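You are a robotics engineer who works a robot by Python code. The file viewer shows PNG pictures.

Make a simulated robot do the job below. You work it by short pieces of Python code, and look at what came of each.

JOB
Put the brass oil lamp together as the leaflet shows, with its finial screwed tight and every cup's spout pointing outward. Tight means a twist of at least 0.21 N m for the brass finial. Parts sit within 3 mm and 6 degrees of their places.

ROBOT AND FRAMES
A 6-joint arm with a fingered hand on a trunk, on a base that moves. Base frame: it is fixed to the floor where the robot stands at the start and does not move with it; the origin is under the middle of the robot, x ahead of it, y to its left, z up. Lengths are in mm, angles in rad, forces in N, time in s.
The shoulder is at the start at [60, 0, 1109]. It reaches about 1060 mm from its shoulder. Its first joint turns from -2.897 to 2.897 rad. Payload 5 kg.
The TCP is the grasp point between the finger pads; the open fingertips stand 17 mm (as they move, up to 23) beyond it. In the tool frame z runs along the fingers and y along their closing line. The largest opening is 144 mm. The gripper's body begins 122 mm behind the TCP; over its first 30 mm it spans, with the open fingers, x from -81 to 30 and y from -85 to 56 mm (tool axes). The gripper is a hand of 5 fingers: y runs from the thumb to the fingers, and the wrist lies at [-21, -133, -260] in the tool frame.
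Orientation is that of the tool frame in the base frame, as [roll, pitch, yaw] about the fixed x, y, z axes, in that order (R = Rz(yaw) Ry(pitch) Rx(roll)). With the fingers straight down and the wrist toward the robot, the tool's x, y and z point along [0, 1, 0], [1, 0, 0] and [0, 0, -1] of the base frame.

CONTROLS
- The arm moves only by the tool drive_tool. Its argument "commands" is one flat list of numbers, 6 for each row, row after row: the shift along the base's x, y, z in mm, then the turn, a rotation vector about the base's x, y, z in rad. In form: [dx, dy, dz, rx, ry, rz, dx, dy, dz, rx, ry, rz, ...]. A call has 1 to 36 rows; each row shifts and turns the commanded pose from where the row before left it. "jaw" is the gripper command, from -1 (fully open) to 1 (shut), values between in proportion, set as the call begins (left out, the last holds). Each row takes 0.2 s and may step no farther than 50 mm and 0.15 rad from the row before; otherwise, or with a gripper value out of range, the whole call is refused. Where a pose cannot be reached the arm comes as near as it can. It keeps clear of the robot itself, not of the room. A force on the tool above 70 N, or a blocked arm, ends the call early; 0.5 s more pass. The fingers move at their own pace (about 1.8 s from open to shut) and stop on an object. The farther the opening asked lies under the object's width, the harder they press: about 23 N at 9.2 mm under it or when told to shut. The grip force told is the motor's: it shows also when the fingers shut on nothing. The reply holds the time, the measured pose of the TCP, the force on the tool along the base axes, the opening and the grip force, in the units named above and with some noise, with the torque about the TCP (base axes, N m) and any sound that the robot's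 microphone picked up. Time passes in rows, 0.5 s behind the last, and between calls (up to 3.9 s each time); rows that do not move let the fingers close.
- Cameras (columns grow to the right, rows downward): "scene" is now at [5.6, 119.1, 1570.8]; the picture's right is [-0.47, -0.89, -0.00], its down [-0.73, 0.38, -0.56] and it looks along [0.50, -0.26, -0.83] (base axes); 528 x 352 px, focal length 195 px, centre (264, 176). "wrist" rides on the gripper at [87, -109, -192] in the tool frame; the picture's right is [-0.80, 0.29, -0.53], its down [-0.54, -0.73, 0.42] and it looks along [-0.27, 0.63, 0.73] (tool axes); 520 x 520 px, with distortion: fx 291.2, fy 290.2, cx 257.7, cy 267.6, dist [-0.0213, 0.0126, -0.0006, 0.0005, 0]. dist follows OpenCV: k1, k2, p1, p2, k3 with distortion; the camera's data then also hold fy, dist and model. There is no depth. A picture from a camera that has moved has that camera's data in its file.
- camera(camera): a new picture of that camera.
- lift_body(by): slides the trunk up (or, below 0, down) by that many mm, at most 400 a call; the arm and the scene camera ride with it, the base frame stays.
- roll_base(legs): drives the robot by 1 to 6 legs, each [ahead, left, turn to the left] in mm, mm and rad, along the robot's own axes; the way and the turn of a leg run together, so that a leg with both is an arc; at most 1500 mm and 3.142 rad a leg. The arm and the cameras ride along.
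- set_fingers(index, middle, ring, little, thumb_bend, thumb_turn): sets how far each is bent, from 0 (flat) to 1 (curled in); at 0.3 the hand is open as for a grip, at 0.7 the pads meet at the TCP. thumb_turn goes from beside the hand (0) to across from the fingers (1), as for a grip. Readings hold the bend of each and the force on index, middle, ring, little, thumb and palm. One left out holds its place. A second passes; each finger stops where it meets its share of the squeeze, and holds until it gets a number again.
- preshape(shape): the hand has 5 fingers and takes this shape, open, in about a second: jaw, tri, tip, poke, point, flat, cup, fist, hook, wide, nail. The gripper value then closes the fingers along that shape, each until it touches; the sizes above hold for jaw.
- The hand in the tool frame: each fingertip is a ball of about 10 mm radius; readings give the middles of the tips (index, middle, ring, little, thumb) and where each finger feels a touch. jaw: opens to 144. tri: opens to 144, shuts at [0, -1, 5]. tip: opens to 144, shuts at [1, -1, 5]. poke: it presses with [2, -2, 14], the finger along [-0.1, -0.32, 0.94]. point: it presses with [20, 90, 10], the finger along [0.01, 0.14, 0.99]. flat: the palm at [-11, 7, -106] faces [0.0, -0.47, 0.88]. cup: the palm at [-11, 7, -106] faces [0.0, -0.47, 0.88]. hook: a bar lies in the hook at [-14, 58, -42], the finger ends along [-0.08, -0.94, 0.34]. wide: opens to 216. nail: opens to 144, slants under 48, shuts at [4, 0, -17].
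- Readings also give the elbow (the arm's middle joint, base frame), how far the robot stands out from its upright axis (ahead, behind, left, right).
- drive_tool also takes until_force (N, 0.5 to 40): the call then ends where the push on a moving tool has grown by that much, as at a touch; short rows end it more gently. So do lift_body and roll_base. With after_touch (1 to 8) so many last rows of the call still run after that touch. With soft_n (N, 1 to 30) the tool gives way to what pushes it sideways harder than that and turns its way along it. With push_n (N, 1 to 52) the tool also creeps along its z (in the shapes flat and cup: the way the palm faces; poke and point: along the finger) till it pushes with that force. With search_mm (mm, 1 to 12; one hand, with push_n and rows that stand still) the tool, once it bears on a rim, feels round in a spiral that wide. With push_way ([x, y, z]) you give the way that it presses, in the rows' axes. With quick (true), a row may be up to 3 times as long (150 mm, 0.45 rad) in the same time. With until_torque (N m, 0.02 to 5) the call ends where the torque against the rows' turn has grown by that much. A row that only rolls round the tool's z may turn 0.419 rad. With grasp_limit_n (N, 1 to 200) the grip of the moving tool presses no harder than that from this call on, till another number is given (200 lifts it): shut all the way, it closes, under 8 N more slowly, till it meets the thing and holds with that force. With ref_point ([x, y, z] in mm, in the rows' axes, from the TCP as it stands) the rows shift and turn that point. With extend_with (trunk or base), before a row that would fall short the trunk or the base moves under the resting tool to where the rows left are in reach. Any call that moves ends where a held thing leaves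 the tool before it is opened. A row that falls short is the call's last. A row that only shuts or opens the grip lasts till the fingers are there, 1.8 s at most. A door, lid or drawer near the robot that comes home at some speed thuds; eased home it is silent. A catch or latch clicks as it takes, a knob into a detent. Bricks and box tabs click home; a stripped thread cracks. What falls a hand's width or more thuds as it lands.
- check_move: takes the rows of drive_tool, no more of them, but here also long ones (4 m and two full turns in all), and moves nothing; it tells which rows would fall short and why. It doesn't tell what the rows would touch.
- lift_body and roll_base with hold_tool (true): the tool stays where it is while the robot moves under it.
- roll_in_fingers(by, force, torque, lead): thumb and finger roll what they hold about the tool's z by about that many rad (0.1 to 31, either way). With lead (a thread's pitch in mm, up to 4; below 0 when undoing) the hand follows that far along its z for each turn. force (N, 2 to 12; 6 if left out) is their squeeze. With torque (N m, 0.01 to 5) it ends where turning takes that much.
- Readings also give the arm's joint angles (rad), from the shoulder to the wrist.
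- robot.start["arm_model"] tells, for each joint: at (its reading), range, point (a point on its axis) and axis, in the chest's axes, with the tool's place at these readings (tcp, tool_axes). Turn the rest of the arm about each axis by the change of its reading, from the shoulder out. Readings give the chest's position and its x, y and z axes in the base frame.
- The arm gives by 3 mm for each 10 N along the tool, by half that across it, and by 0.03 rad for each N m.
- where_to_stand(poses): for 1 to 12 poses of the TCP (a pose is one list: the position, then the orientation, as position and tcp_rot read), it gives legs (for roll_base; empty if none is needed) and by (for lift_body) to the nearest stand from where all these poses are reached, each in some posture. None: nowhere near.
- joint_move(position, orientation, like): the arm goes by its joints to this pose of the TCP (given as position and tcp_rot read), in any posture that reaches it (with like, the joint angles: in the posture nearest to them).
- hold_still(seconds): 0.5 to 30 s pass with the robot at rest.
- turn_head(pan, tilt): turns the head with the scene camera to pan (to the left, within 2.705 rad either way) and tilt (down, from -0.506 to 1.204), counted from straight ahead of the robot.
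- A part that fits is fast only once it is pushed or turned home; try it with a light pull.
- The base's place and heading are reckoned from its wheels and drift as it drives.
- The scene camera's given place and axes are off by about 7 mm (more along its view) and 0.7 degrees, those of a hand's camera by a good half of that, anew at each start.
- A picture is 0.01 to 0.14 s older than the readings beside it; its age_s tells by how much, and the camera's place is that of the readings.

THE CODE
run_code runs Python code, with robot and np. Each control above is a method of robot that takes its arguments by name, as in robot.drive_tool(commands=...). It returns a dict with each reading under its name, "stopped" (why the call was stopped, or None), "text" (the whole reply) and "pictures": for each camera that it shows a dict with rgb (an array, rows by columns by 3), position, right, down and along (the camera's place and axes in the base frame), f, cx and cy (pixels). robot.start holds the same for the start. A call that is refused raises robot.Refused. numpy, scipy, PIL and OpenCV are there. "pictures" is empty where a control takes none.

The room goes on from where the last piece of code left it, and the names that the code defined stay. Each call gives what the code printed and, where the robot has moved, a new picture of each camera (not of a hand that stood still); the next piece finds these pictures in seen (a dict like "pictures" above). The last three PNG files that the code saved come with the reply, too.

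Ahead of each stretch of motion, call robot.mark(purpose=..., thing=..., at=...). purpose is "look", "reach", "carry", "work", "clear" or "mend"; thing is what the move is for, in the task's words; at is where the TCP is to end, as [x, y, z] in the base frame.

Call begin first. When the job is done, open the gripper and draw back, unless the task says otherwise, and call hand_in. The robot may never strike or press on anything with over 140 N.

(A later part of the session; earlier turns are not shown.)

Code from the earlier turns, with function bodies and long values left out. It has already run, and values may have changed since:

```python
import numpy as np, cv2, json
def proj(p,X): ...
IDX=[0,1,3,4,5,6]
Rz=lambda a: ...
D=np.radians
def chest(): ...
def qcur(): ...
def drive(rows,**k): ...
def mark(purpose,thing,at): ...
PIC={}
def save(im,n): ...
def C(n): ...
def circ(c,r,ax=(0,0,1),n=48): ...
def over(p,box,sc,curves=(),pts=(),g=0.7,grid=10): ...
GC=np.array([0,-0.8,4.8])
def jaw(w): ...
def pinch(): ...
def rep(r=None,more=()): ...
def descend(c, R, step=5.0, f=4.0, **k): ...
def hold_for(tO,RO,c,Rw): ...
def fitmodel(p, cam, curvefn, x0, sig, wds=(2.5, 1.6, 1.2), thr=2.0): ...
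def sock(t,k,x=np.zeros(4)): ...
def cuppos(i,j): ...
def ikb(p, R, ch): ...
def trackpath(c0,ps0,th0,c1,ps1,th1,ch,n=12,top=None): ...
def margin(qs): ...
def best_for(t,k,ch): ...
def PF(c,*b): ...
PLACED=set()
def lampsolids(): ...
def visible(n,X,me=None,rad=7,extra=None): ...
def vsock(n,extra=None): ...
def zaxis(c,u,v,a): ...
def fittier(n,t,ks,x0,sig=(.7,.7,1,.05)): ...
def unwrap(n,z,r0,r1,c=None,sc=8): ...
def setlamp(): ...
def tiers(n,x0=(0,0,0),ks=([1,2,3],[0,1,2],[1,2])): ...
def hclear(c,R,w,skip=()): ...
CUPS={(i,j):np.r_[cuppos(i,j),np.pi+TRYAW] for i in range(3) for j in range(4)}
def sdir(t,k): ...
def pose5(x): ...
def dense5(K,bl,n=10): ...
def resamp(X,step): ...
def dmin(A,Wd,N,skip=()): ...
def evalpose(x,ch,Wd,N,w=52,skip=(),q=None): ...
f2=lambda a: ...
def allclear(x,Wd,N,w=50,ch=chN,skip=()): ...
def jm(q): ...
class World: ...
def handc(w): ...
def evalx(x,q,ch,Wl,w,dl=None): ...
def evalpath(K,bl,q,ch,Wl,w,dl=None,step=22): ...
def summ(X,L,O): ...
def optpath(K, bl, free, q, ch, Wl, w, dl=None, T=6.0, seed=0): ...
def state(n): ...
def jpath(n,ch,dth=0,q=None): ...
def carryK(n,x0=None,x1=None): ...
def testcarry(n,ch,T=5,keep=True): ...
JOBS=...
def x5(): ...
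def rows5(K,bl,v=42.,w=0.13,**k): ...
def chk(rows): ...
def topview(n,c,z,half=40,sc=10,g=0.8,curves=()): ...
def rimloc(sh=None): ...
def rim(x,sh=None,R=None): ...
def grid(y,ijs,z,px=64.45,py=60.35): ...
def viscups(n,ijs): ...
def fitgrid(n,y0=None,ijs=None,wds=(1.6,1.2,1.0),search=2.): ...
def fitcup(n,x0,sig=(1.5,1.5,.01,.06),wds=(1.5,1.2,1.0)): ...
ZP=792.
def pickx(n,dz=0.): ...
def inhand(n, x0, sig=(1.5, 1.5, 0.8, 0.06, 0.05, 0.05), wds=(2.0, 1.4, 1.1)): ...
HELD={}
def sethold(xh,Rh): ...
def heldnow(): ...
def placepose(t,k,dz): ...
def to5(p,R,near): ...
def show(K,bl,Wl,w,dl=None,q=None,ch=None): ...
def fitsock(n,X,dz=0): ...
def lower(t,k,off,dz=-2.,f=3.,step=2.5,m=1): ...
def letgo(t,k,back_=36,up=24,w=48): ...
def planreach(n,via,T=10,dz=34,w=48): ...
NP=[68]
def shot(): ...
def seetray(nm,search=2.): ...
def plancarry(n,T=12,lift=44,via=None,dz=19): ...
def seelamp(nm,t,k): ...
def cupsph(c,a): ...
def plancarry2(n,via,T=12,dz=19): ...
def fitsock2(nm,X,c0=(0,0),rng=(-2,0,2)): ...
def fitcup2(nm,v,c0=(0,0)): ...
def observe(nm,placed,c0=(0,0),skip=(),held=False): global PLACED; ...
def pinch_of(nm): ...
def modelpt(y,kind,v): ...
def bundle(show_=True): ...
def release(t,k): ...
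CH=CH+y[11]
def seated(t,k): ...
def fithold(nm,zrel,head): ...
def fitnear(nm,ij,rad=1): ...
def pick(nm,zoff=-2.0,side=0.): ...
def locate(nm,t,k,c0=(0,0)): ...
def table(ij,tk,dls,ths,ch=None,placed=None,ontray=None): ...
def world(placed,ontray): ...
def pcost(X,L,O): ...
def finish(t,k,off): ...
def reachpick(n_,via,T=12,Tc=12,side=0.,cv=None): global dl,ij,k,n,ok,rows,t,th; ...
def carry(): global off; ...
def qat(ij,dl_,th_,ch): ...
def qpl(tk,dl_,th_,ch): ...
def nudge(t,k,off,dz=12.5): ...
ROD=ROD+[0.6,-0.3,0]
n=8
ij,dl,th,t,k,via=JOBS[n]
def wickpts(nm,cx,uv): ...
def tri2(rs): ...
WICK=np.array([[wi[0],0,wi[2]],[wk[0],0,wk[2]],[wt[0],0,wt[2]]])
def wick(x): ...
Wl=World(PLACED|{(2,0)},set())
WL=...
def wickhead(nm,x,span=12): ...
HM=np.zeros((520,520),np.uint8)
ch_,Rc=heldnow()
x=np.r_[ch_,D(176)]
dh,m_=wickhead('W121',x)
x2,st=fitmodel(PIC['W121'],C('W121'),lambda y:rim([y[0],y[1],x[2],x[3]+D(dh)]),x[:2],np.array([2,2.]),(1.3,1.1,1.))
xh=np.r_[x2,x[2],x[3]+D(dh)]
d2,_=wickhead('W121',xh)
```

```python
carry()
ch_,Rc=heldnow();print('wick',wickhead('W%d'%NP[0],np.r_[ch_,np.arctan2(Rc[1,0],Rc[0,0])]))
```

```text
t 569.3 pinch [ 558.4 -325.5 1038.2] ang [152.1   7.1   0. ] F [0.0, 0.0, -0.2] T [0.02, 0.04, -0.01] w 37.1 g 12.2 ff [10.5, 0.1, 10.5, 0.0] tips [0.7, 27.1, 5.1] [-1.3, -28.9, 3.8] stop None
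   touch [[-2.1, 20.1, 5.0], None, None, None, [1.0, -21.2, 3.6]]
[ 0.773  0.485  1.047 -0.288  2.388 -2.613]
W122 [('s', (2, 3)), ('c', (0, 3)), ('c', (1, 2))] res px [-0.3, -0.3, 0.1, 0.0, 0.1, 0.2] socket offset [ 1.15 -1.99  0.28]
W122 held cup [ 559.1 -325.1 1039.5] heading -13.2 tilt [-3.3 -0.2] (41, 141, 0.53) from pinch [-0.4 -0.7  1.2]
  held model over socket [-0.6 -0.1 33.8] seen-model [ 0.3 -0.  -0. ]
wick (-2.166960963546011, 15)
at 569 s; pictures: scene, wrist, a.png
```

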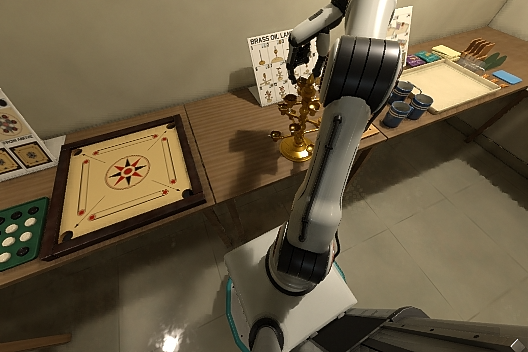

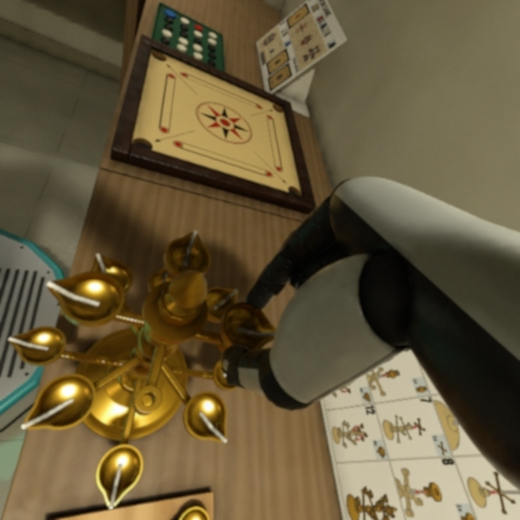

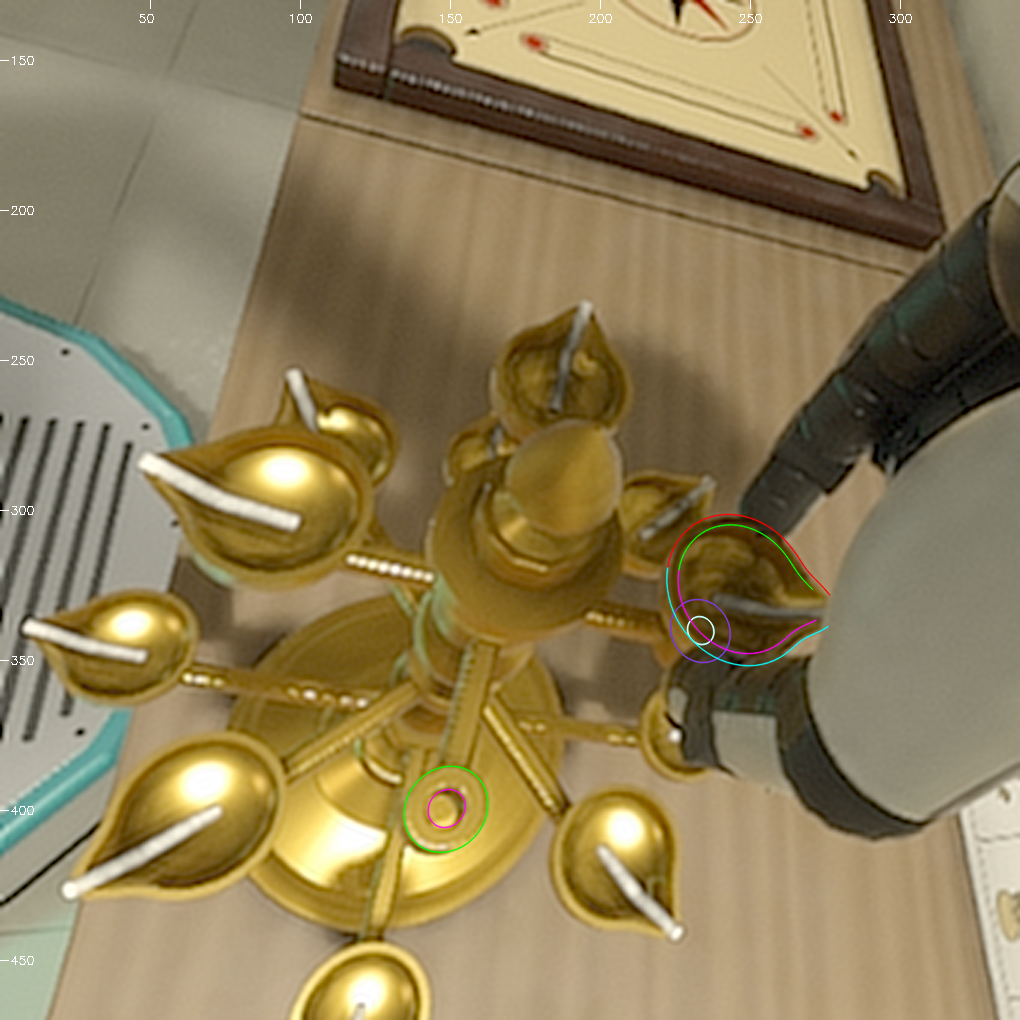

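```python
ch_,Rc=heldnow();sethold(ch_,Rz(D(-1.0))@Rc)
nm=finish(t,k,[0.95,-1.75])
if nm:
    xs=fitcup2(nm,(t,k))[0];xs[3]=sdir(t,k);print('wick',wickhead(nm,xs));save(over(C(nm),(170,285,260,365),8,[wick(xs)],g=0.7),'b.png')
```

```text
t 571.8 pinch [ 560.6 -325.4 1021.6] ang [153.4   6.8   0.2] F [0.5, 0.7, 1.5] T [0.02, -0.03, -0.01] w 37.3 g 11.8 ff [11.6, 0.0, 10.5, 0.1] tips [0.9, 28.0, 4.6] [-1.3, -28.9, 3.8] stop stopped in row 8: the force on the tool changed by as much as was asked; the commanded pose now lies on the row's line, as far along as the tool got
   touch [[-2.4, 20.9, 5.2], None, None, None, [0.7, -21.3, 3.1]]
   stopped in row 8 the force on the tool changed by as much as was asked; the commanded pose now lies on the row's line, as far along as the tool got
rim over socket [ 1.6  0.1 17.2]
[[561, -325, 1022, 153, 7], [564, -327, 1036, 153, 7], [582, -336, 1054, 153, 7]]
L 41 hand 32 crown@0/2, tip 27 crown@0/2, arm 137 fin@0/2, leaf 312 leaf@2/2, jm 0.30 e 0.0 mast 107 dq 0.15 qend [ 0.76  0.6   0.82 -0.4   2.56 -2.69]
31/27/136 62/53/159 62/53/159
t 574.6 pinch [ 581.3 -338.1 1053.9] ang [153.4   6.8   0.3] F [-0.9, 0.2, 0.2] T [-0.01, -0.02, -0.03] w 48.9 g 0.1 ff [0.1, 0.0, 0.0, 0.0] tips [-0.2, 34.7, 6.4] [-0.3, -35.1, 4.3] stop None
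placed (2, 0) spout error -1.0 [ 0.6 -0.3 17.9] (81, 141, 0.43)
wick (-1.6652954932466315, 19)
at 575 s; pictures: scene, wrist, a.png, b.png
```

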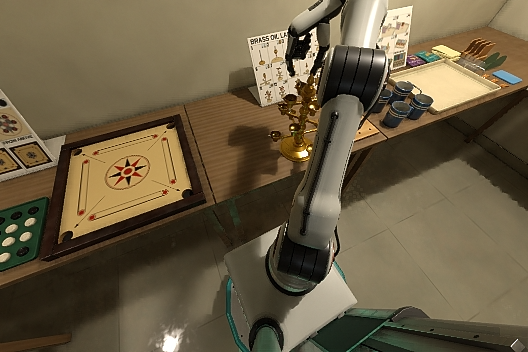

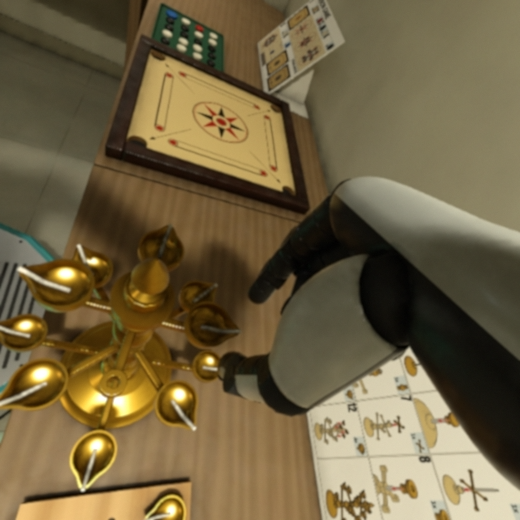

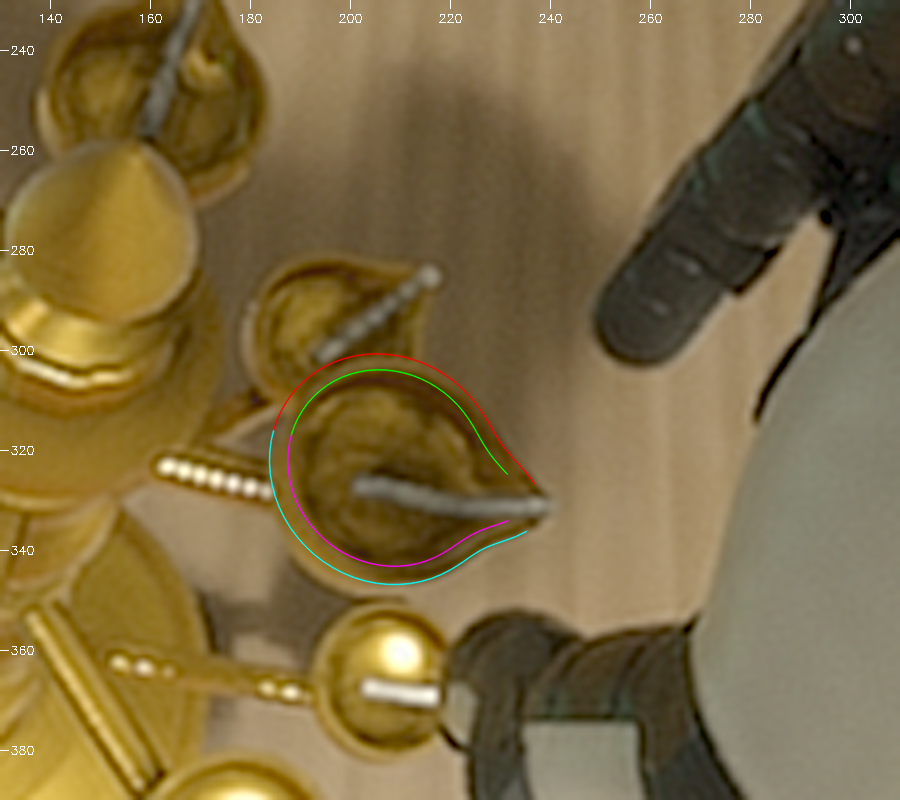

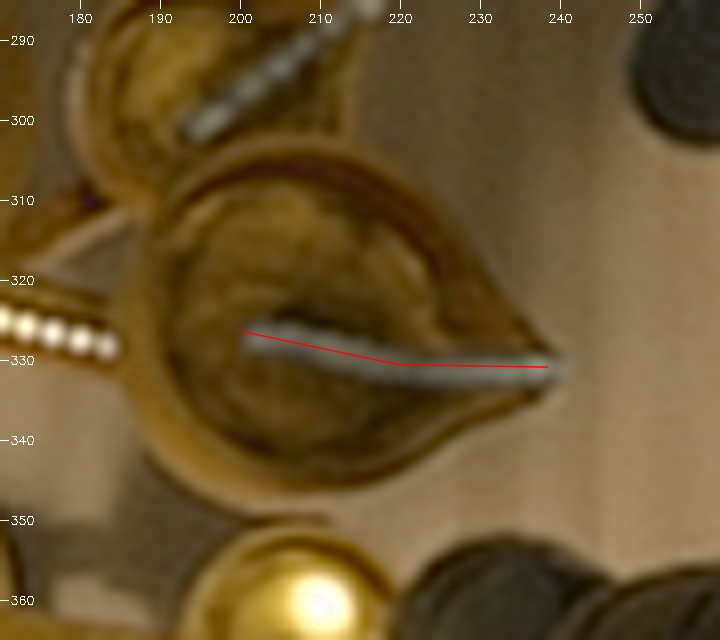

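```python
n=11;ij,dl,th,t,k,via=JOBS[n]
rows,ok=planreach(n,[(625,-450,1020,105,12),(600,-535,880,48,18)],T=16)
if ok:
    mark('reach','cup 12',pose5(pickx(n))[0]);r=drive(rows);rep();print(qcur()[IDX])
    nm=shot();xc=fitnear(nm,ij);print((xc[:3]-pinch()).round(1))
    save(over(C(nm),(120,230,340,430),4,rim(xc),pts=[pinch()],grid=50),'b.png')
    o=[evalx(pickx(n,dz),qcur(),chest(),World(PLACED,set()),48) for dz in(34,25,17,8,0)];print([(f2(a['hand']),f2(a['arm'])) for a in o])
```

```text
231 744
[[581, -338, 1054, 153, 7], [603, -437, 1009, 130, 4], [585, -481, 867, 49, 16], [574, -493, 826, 36, 18]]
L 529 hand 17 cup03@25/25, tip 13 cup20@1/25, arm 55 sock23@25/25, leaf 221 leaf@24/25, jm 0.29 e 0.0 mast 107 dq 0.11 qend [ 0.93  0.31  1.86  0.6   0.44 -0.59]
45/25/159 28/15/159 46/45/161 69/54/163 62/49/165 54/44/165 47/41/161 44/43/146 44/47/129 43/54/112 37/55/95 37/51/77 25/38/61 17/25/54
20 ok True
t 578.8 pinch [ 573.7 -494.   824.9] ang [35.9 18.   0. ] F [0.3, -1.2, 0.2] T [-0.03, -0.03, -0.01] w 48.9 g 0.0 ff [0.1, 0.0, 0.0, 0.0] tips [-0.2, 34.7, 6.4] [-0.3, -35.1, 4.3] stop None
[ 0.923  0.314  1.864  0.597  0.429 -0.572]
W124 near fit [-0.27 -0.19  0.44] (78, 141, 0.23)
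[  0.    0.4 -30.8]
[('17 cup03', '55 sock23'), ('14 cup03', '54 sock23'), ('13 cup03', '53 sock23'), ('14 cup03', '52 sock23'), ('14 sock23', '51 sock23')]
at 579 s; pictures: scene, wrist, b.png
```

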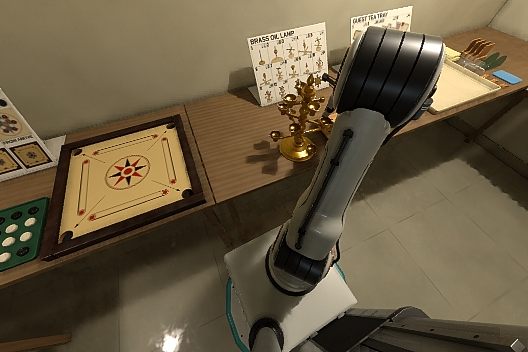

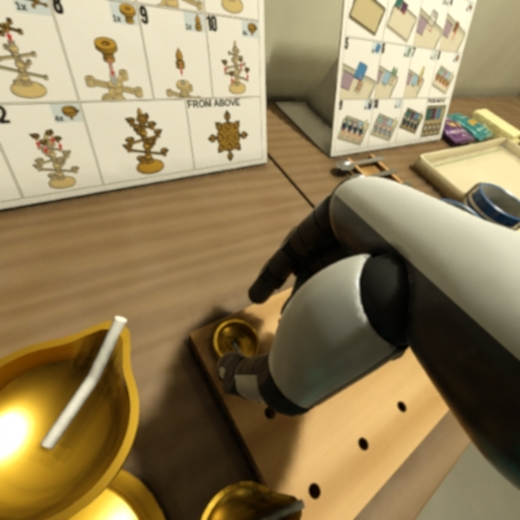

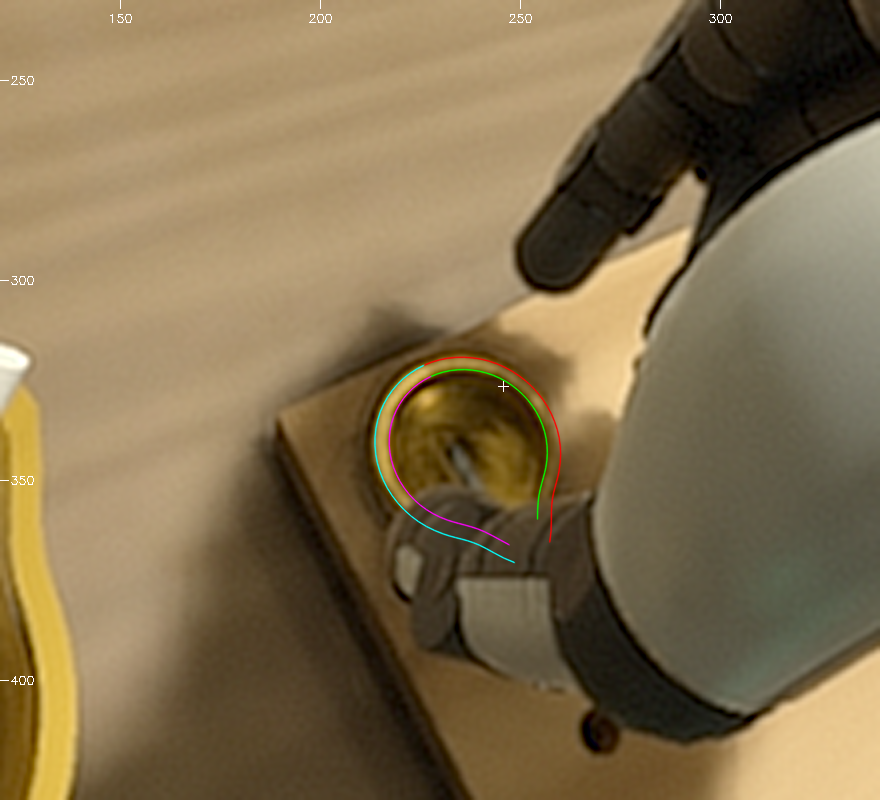

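```python
Wl=World(PLACED,set());c=C(nm);print(c['position'].round(),c['right'].round(2),c['down'].round(2),c['along'].round(2))
for dz in(0,-10,-20,-33):
    cp=c['position']+[0,0,dz];print(dz,'centre',f2(Wl.d(np.r_[cp,0][None])),'bar',f2(Wl.d(np.array([np.r_[cp+c['right']*a-c['along']*12,0] for a in np.linspace(-45,45,13)]))))
H=handc(48);p,R=pose5(pickx(n));X=np.c_[p+H[:,:3]@R.T,H[:,3]];dd=[(Wl.d(X[i:i+1]),H[i].round()) for i in range(len(H))];dd.sort(key=lambda v:v[0][0]);print(dd[:6])
s_=robot.camera(camera='scene')['pictures']['scene'];im=cv2.resize(s_['rgb'][50:170,270:400],None,fx=8,fy=8,interpolation=cv2.INTER_CUBIC);save(im,'a.png')
```

```text
[ 524. -396. 1036.] [-0.58 -0.77  0.27] [-0.74  0.36 -0.57] [ 0.34 -0.53 -0.78]
0 centre 48 sock23 bar 17 cup20
-10 centre 42 sock23 bar 13 cup20
-20 centre 38 sock23 bar 13 cup20
-33 centre 35 sock23 bar 21 cup20
[((np.float64(14.492031479395344), np.str_('sock23')), array([  87., -108., -191.,   24.])), ((np.float64(16.36116434246719), np.str_('cup03')), array([  0., -60., -62.,  24.])), ((np.float64(16.4228103035543), np.str_('cup03')), array([  0., -57., -81.,  24.])), ((np.float64(16.946895070856094), np.str_('sock23')), array([  75., -108., -195.,   18.])), ((np.float64(17.316498337934412), np.str_('sock23')), array([  63., -109., -199.,   18.])), ((np.float64(20.492031479395344), np.str_('sock23')), array([  87., -108., -191.,   18.]))]
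at 579 s; pictures: a.png
```

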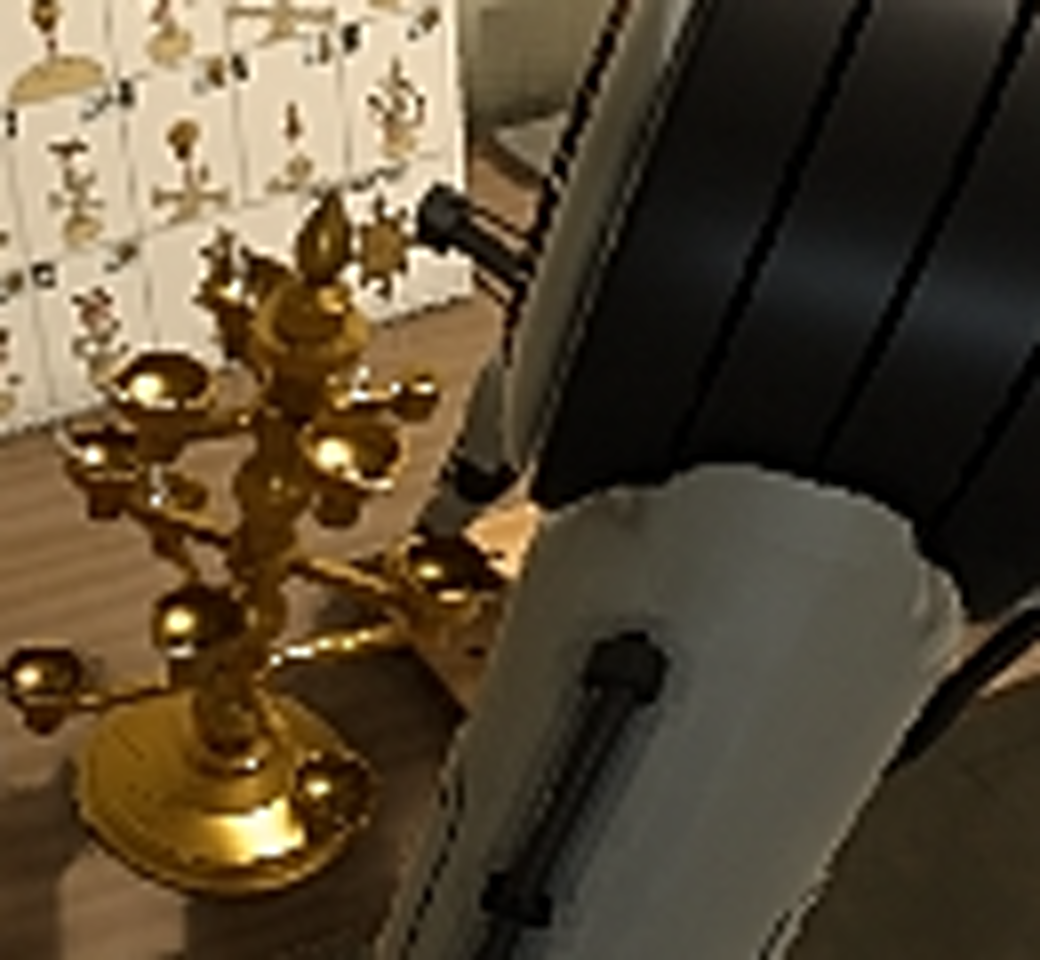

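```python
ok=pick(nm);print('picked',ok,qcur()[IDX])
if ok:
    nm='W%d'%NP[0];ch_,Rc=heldnow();xh=np.r_[ch_,np.arctan2(Rc[1,0],Rc[0,0])];print(np.degrees(xh[3]),wickhead(nm,xh))
    save(over(C(nm),(205,285,295,365),9,[wick(xh)]+rim(xh),g=0.6),'a.png')
```

```text
W124 near fit [-0.27 -0.19  0.44] (78, 141, 0.23)
t 580.8 pinch [ 574.7 -493.8  791.5] ang [35.9 17.8  0. ] F [0.2, -0.4, -0.1] T [-0.05, -0.01, 0.02] w 48.9 g 0.0 ff [0.0, 0.0, 0.0, 0.1] tips [-0.2, 34.7, 6.4] [-0.3, -35.1, 4.3] stop None
W125 near fit [ 0.47 -0.81  1.45] (91, 141, 0.21)
cup from pinch [-0.39 -0.21  3.62]
t 582.7 pinch [ 574.7 -493.8  791.4] ang [35.9 17.8  0. ] F [-0.8, -0.7, 0.2] T [-0.01, 0.02, 0.02] w 36.0 g 12.1 ff [11.3, 0.0, 11.5, 0.0] tips [0.8, 27.2, 5.0] [0.2, -28.8, 4.6] stop None
   mean force [0.0, -0.08, 0.12]
   touch [[1.3, 19.9, 5.3], None, None, None, [0.1, -20.4, 2.9]]
W126 hold from pinch [-0.75 -0.07  3.63] heading 176.0 (88, 141, 0.23)
picked True [ 0.922  0.361  1.89   0.75   0.365 -0.703]
176.01773029645076 (2.216458179961598, 9)
at 583 s; pictures: scene, wrist, a.png
```

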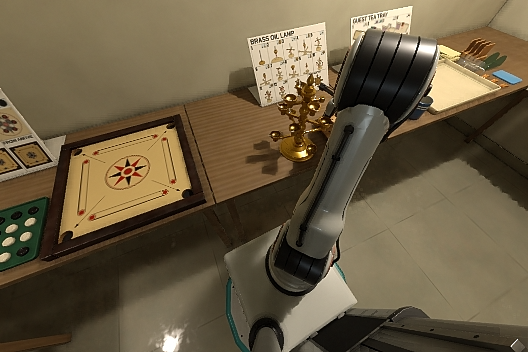

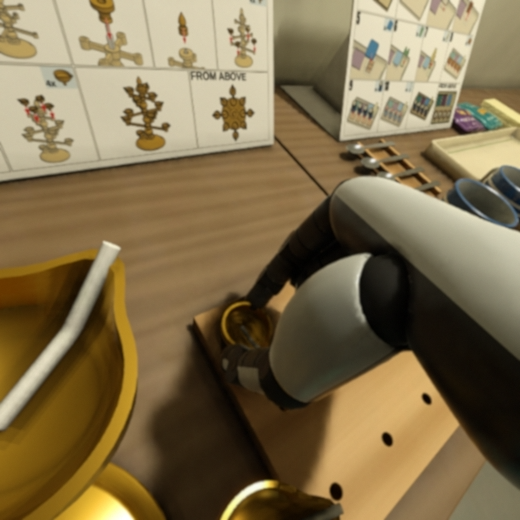

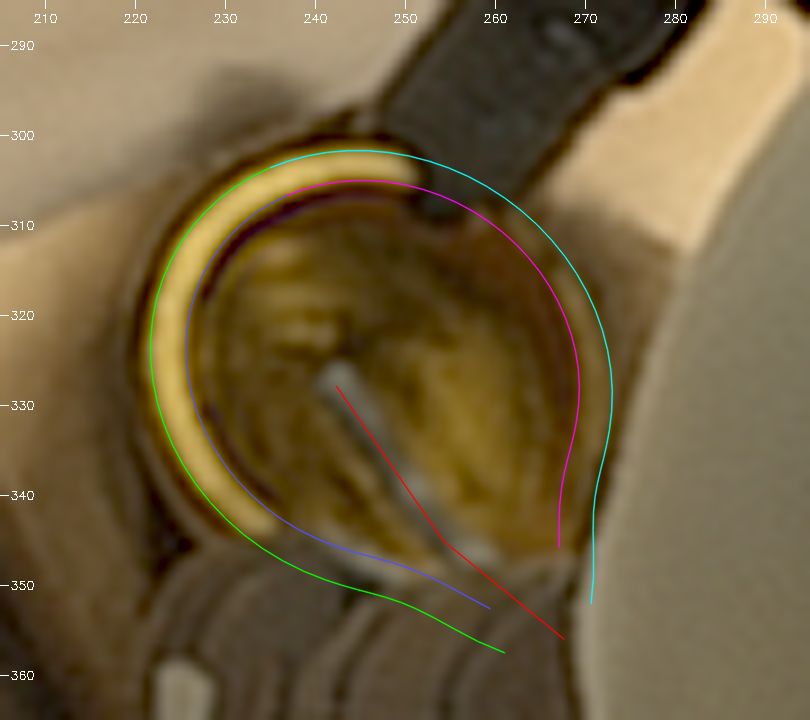

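```python
xh[3]+=D(1.0);sethold(xh,Rz(xh[3]))
rows,ok=plancarry(n,T=16,lift=30,via=[(575,-535,880,46,18),(520,-505,996,80,18),(478,-410,1044,108,18)],dz=17)
if ok:carry()
```

```text
236 620
[[575, -494, 791, 36, 18], [575, -494, 829, 36, 18], [569, -487, 910, 62, 20], [518, -449, 1010, 90, 12], [509, -404, 1045, 105, 20], [489, -367, 1037, 115, 18]]
L 388 hand 15 cup03@1/18, tip 11 crown@18/18, arm 50 sock23@0/18, cup 4 sock23@18/18, leaf 217 leaf@0/18, jm 0.27 e 0.0 mast 107 dq 0.13 qend [ 1.01  0.32  1.32 -0.02  2.07 -2.02]
15/80/50/98 22/61/60/82 41/52/89/75 57/55/118/72 61/59/145/56 68/58/170/44 67/53/189/53 61/50/200/42 52/38/198/26 20/10/176/4 20/10/176/4
18 ok True min hand 18 cup 4
t 586.7 pinch [ 486.9 -363.8 1036.9] ang [115.2  17.7  -0.2] F [-0.3, 0.1, -0.5] T [0.02, -0.06, 0.01] w 34.9 g 12.3 ff [11.1, 0.0, 11.0, 0.1] tips [0.8, 27.2, 5.0] [-1.4, -28.2, 4.2] stop None
   touch [[0.6, 19.4, 6.0], None, None, None, [-1.8, -20.3, 4.2]]
[ 1.002  0.311  1.33  -0.01   2.066 -2.025]
W127 [('c', (0, 2)), ('c', (1, 2)), ('c', (2, 2))] res px [0.1, 0.9, 0.2, -1.9, -0.4, 0.0] socket offset [-0.26 -1.19 -0.06]
W127 held cup [ 486.5 -364.7 1040.5] heading -103.9 tilt [5. 1.] (61, 141, 0.34) from pinch [-0.6  0.7  3.6]
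  held model over socket [-1.8  2.7 34.9] seen-model [-0.8 -0.2 -0. ]
at 587 s; pictures: scene, wrist, a.png
```

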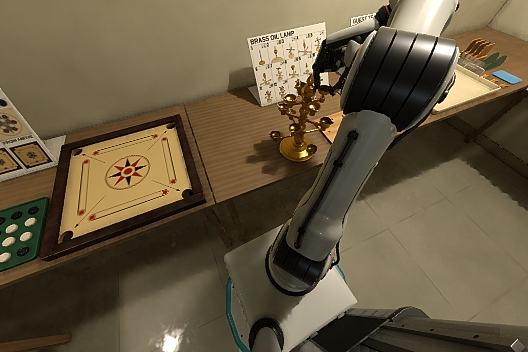

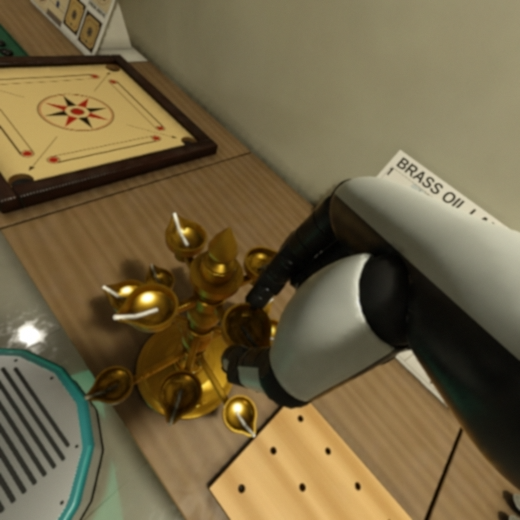

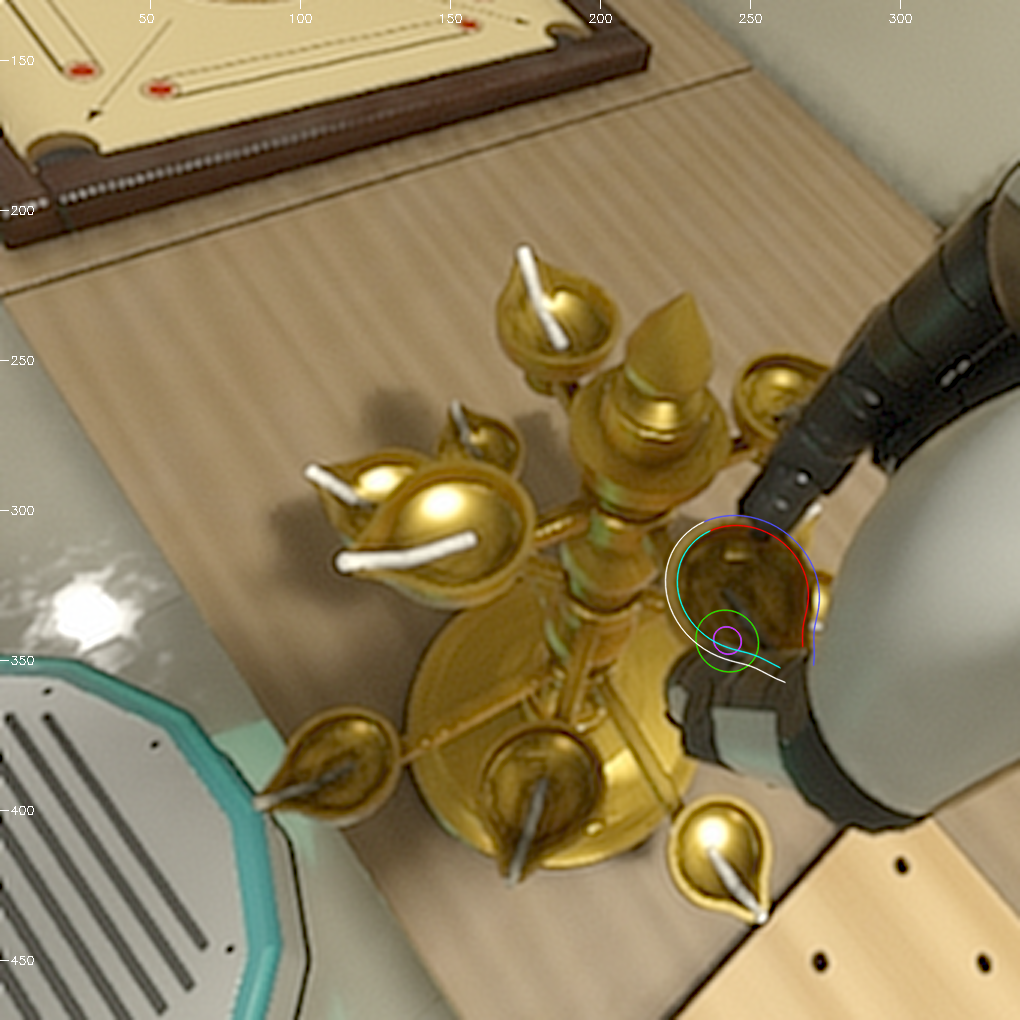

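```python
def wickfit(nm,vs,c0=(0,0)):
    # whole-lamp offset that lays the wick models on the white wicks and the rim models on the rims
    c=C(nm);f_=PIC[nm]['f32'];w_=cv2.GaussianBlur((f_[...,2]/(f_.sum(2)+30)).astype(np.float32),(0,0),0.8)
    P=np.vstack([sock(*v)+[0,0,CH]+WL@Rz(sdir(*v)).T for v in vs])
    def sc(o):
        u=proj(c,P+o);return -cv2.remap(w_,(u[:,0:1]-.5).astype(np.float32),(u[:,1:2]-.5).astype(np.float32),cv2.INTER_CUBIC).mean()+2e-4*o[2]**2
    g=[(sc(np.array([a,b,z])),a,b,z) for a in np.arange(-4,4.1,.25) for b in np.arange(-4,4.1,.25) for z in(-1,-.5,0,.5,1)];g.sort();return np.mean([x[1:] for x in g[:12]],0)
nm='W127';vs=[(2,1),(2,2),(0,3),(0,2),(1,2)]
o=wickfit(nm,vs);print('all',o.round(2),'top',wickfit(nm,vs[:2]).round(2),'low',wickfit(nm,vs[2:]).round(2))
f=lambda y:[k_ for v in vs for k_ in rim(np.r_[sock(*v)+[0,0,CH]+y,sdir(*v)])]
x,st=fitmodel(PIC[nm],C(nm),f,o,np.array([2,2,1.]),(1.4,1.1,1.),1.2);print('rims',x.round(2),st)
save(over(C(nm),(70,200,290,450),4.5,f(x)+[wick(np.r_[sock(*v)+[0,0,CH]+x,sdir(*v)]) for v in vs]+[circ(ROD+x+[0,0,1039],23)],g=0.6,grid=50),'a.png')
```

```text
all [0.58 0.38 0.12] top [ 0.73 -0.44 -0.08] low [0.54 0.6  0.75]
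rims [ 0.66  0.17 -0.45] (336, 705, 0.44)
at 587 s; pictures: a.png
```

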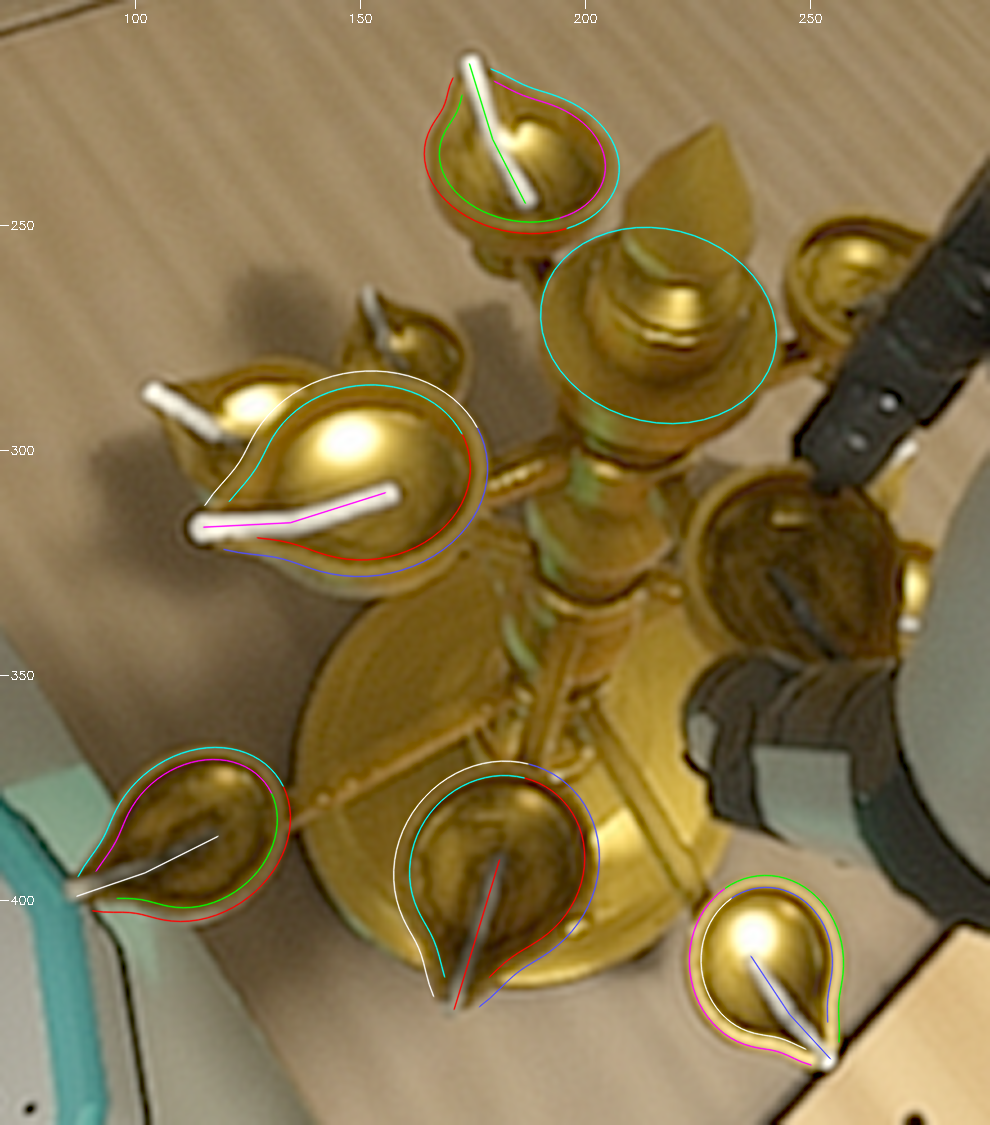

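```python
pt,Rg=hold_for(HELD['t'],HELD['R'],sock(t,k)+[0.6,0.1,CH+13.5],Rz(sdir(t,k)))
r=descend(pt+Rg@GC,Rg,step=1.3,f=3,m=3);rep()
nm=shot();o=wickfit(nm,vs);print('all',o.round(2),'top',wickfit(nm,vs[:2]).round(2))
x,st=fitmodel(PIC[nm],C(nm),f,o,np.array([2,2,1.]),(1.4,1.1,1.),1.2);print('rims',x.round(2),st)
ch_,Rc=heldnow();print('held over socket',(ch_-sock(t,k)).round(2));xh=np.r_[ch_,np.arctan2(Rc[1,0],Rc[0,0])]
save(over(C(nm),(170,270,300,380),7,[wick(xh)]+rim(xh),g=0.5,grid=20),'a.png')
```

```text
t 587.8 pinch [ 490.7 -366.4 1033. ] ang [114.7  18.   -0.1] F [-0.7, -0.1, -0.6] T [-0.01, -0.02, 0.03] w 34.9 g 11.9 ff [11.2, 0.0, 11.1, 0.0] tips [0.8, 27.2, 5.0] [-1.4, -28.2, 4.2] stop None
   touch [[0.7, 19.5, 5.1], None, None, None, [-1.4, -19.9, 3.7]]
all [ 1.44  1.   -0.33] top [1.   0.23 0.21]
rims [ 1.39  0.54 -0.04] (384, 705, 0.46)
held over socket [ 2.02  0.14 30.99]
at 588 s; pictures: scene, wrist, a.png
```

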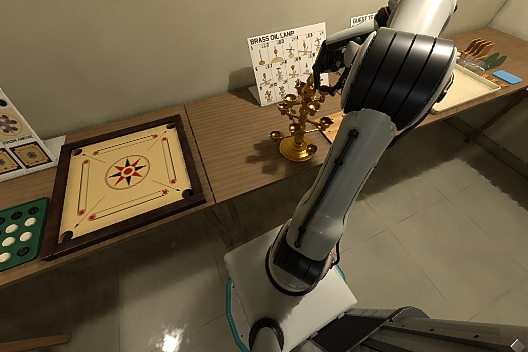

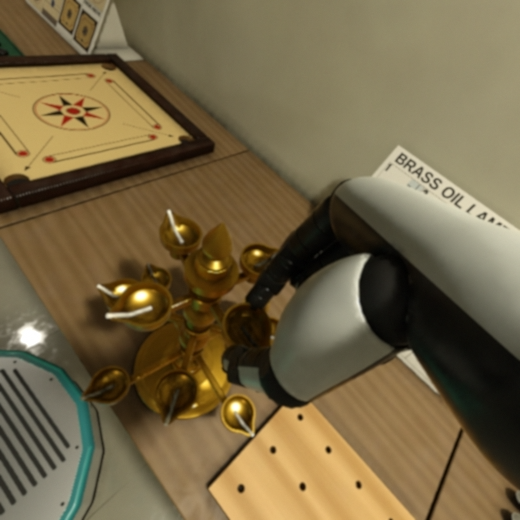

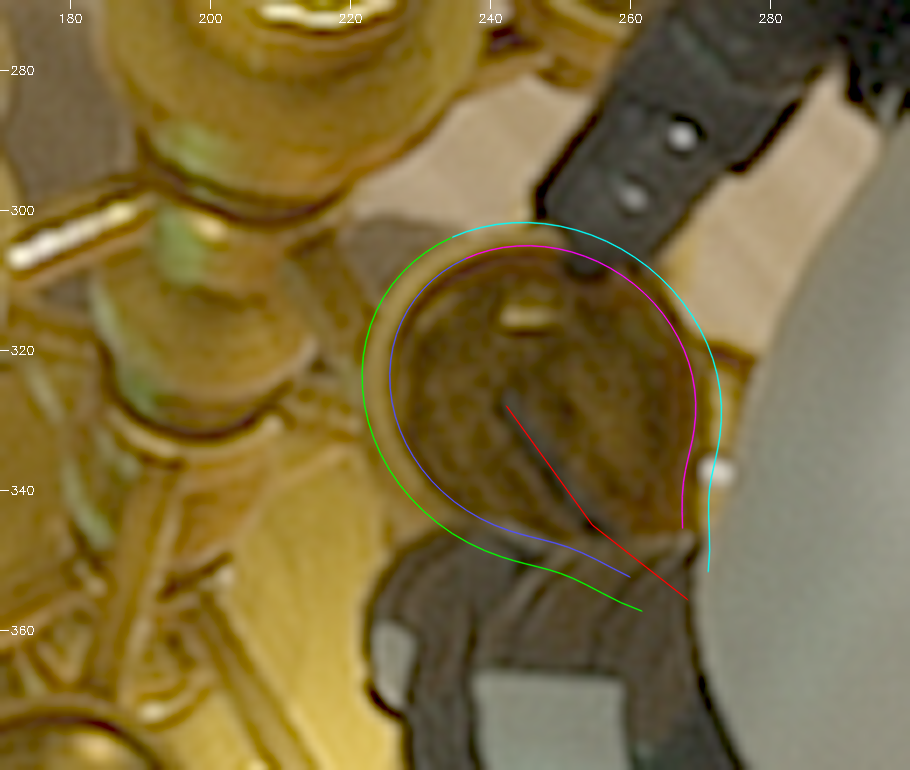

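```python
letgo.__defaults__=(36,32,48)
nm=finish(t,k,[1.3,0.35])
if nm:
    xs=fitcup2(nm,(t,k))[0];xs[3]=sdir(t,k);print('wick',wickhead(nm,xs));save(over(C(nm),(160,285,250,365),8,[wick(xs)],g=0.7),'b.png')
```

```text
t 589.9 pinch [ 489.6 -369.1 1020.2] ang [114.8  17.7   0.2] F [-0.2, 1.3, 0.0] T [0.03, 0.01, -0.02] w 35.6 g 12.1 ff [12.1, 0.1, 10.9, 0.0] tips [0.8, 27.2, 5.0] [0.8, -28.6, 4.2] stop stopped in row 7: the force on the tool changed by as much as was asked; the commanded pose now lies on the row's line, as far along as the tool got
   touch [[1.0, 18.5, 5.6], None, None, None, [0.3, -19.1, 2.9]]
   stopped in row 7 the force on the tool changed by as much as was asked; the commanded pose now lies on the row's line, as far along as the tool got
rim over socket [ 1.  -2.6 18.2]
[[490, -369, 1020, 115, 18], [492, -374, 1035, 115, 18], [505, -402, 1052, 115, 18]]
L 50 hand 18 cup20@0/3, tip 14 crown@0/3, arm 168 fin@0/3, leaf 379 leaf@0/3, jm 0.67 e 0.0 mast 107 dq 0.10 qend [ 1.02  0.45  1.1  -0.08  2.19 -2.04]
17/14/168 42/31/195 55/43/209
t 593.2 pinch [ 505.1 -401.6 1052.2] ang [114.8  17.7   0.3] F [0.0, 0.4, 0.2] T [-0.01, 0.01, 0.01] w 48.1 g 0.0 ff [0.0, 0.0, 0.1, 0.0] tips [-0.1, 34.0, 6.7] [0.1, -35.3, 4.4] stop None
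placed (2, 3) spout error 2.2 [ 1.2 -1.6 17.9] (100, 141, 0.26)
wick (1.2142257012482869, 19)
at 593 s; pictures: scene, wrist, a.png, b.png
```

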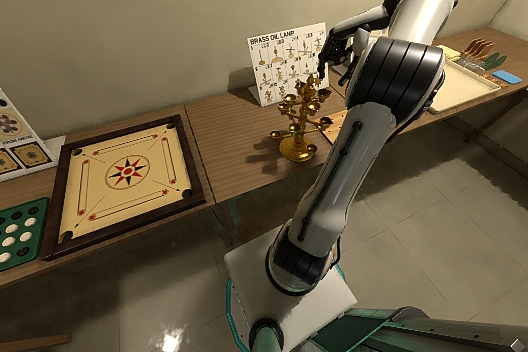

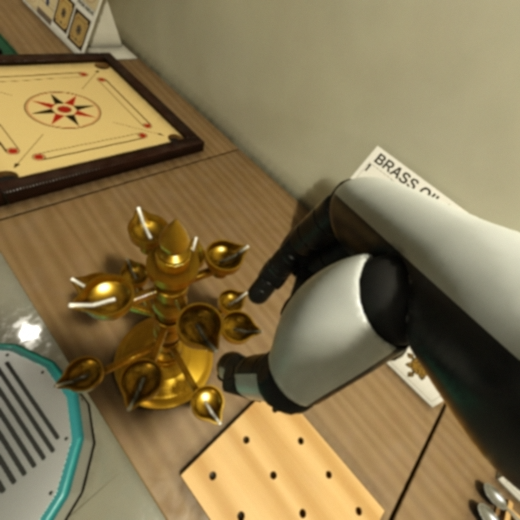

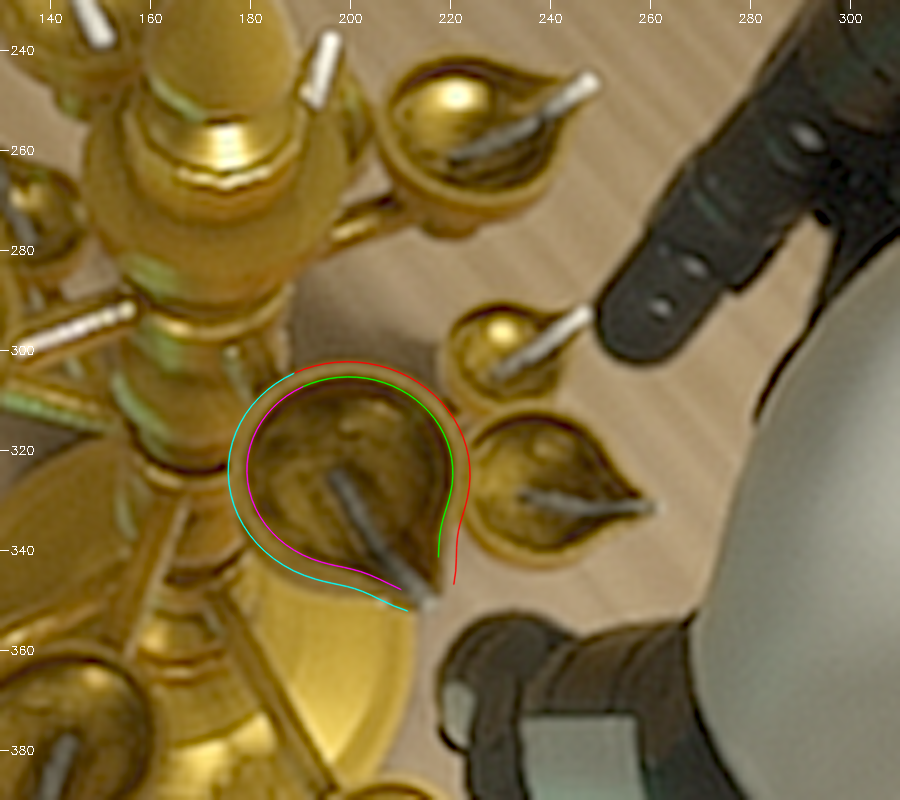

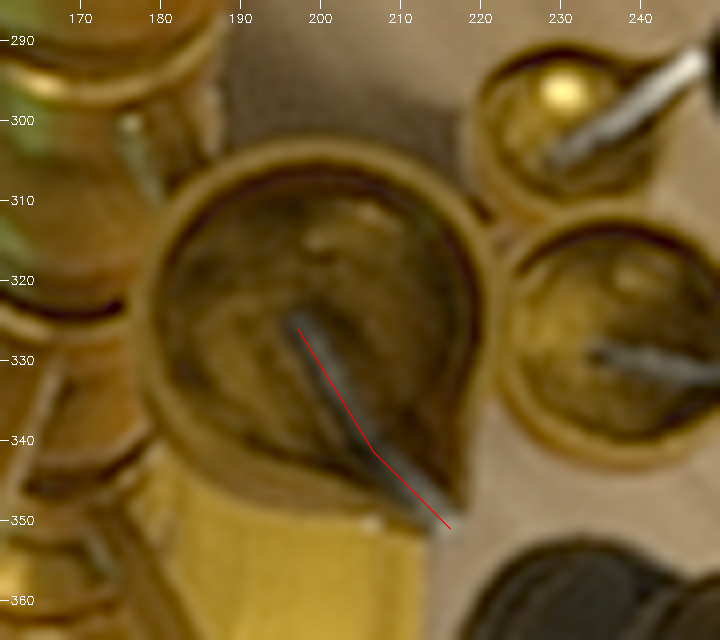

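```python
x0=x5();x1=np.r_[520,-560,1030,108,30];K=[x0,np.r_[515,-470,1062,112,22],x1];bl=[0,50,0]
show(K,bl,World(PLACED,set()),90);rows,S=rows5(K,bl,v=30)
mark('clear','lamp',pose5(x1)[0]);r=drive(rows,jaw=jaw(90));rep()
nm=shot();c=C(nm);ALL=sorted(PLACED)
vs=[v for v in ALL if visible(nm,sock(*v)+[0,0,CH],v,rad=12)];print(vs)
o=wickfit(nm,vs);print(o)
u=proj(c,np.array([sock(*v) for v in ALL]+[ROD+[0,0,1100],ROD+[0,0,750]]));bx=(max(0,int(u[:,0].min()-35)),max(0,int(u[:,1].min()-15)),min(520,int(u[:,0].max()+35)),min(520,int(u[:,1].max()+35)));print(bx)
save(over(c,bx,4.5,[],g=0.6,grid=50),'a.png')
save(over(c,bx,4.5,[k_ for v in ALL for k_ in rim(np.r_[sock(*v)+[0,0,CH]+o,sdir(*v)])[:2]+[wick(np.r_[sock(*v)+[0,0,CH]+o,sdir(*v)])]],g=0.6,grid=50),'b.png')
```

```text
[[505, -402, 1052, 115, 18], [515, -470, 1062, 112, 22], [520, -560, 1030, 108, 30]]
L 163 hand 49 cup20@0/8, tip 34 cup23@0/8, arm 109 cup22@4/8, leaf 333 leaf@8/8, jm 0.02 e 60.9 mast 107 dq 0.36 qend [ 1.13  1.01  0.35 -0.14  2.54 -1.93]
49/34/202 79/64/190 111/96/109 139/122/115 161/146/115 161/146/115
t 595.5 pinch [ 516.4 -483.8 1052.3] ang [110.9  23.7  -0.3] F [0.6, 0.4, 0.3] T [0.0, 0.01, 0.01] w 88.6 g 0.0 ff [0.0, 0.1, 0.0, 0.0] tips [-0.2, 55.1, 6.2] [-0.2, -56.2, 3.2] stop None
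   out of reach, approached as far as the arm can row 5 (row 5: joint 5 at its end (1 is at the shoulder); short by 16.0 mm and 0.017 rad)
[(0, 2), (0, 3), (1, 2), (1, 3), (2, 0), (2, 2), (2, 3)]
[ 1.5    0.604 -0.583]
(11, 163, 226, 411)
at 596 s; pictures: scene, wrist, a.png, b.png
```

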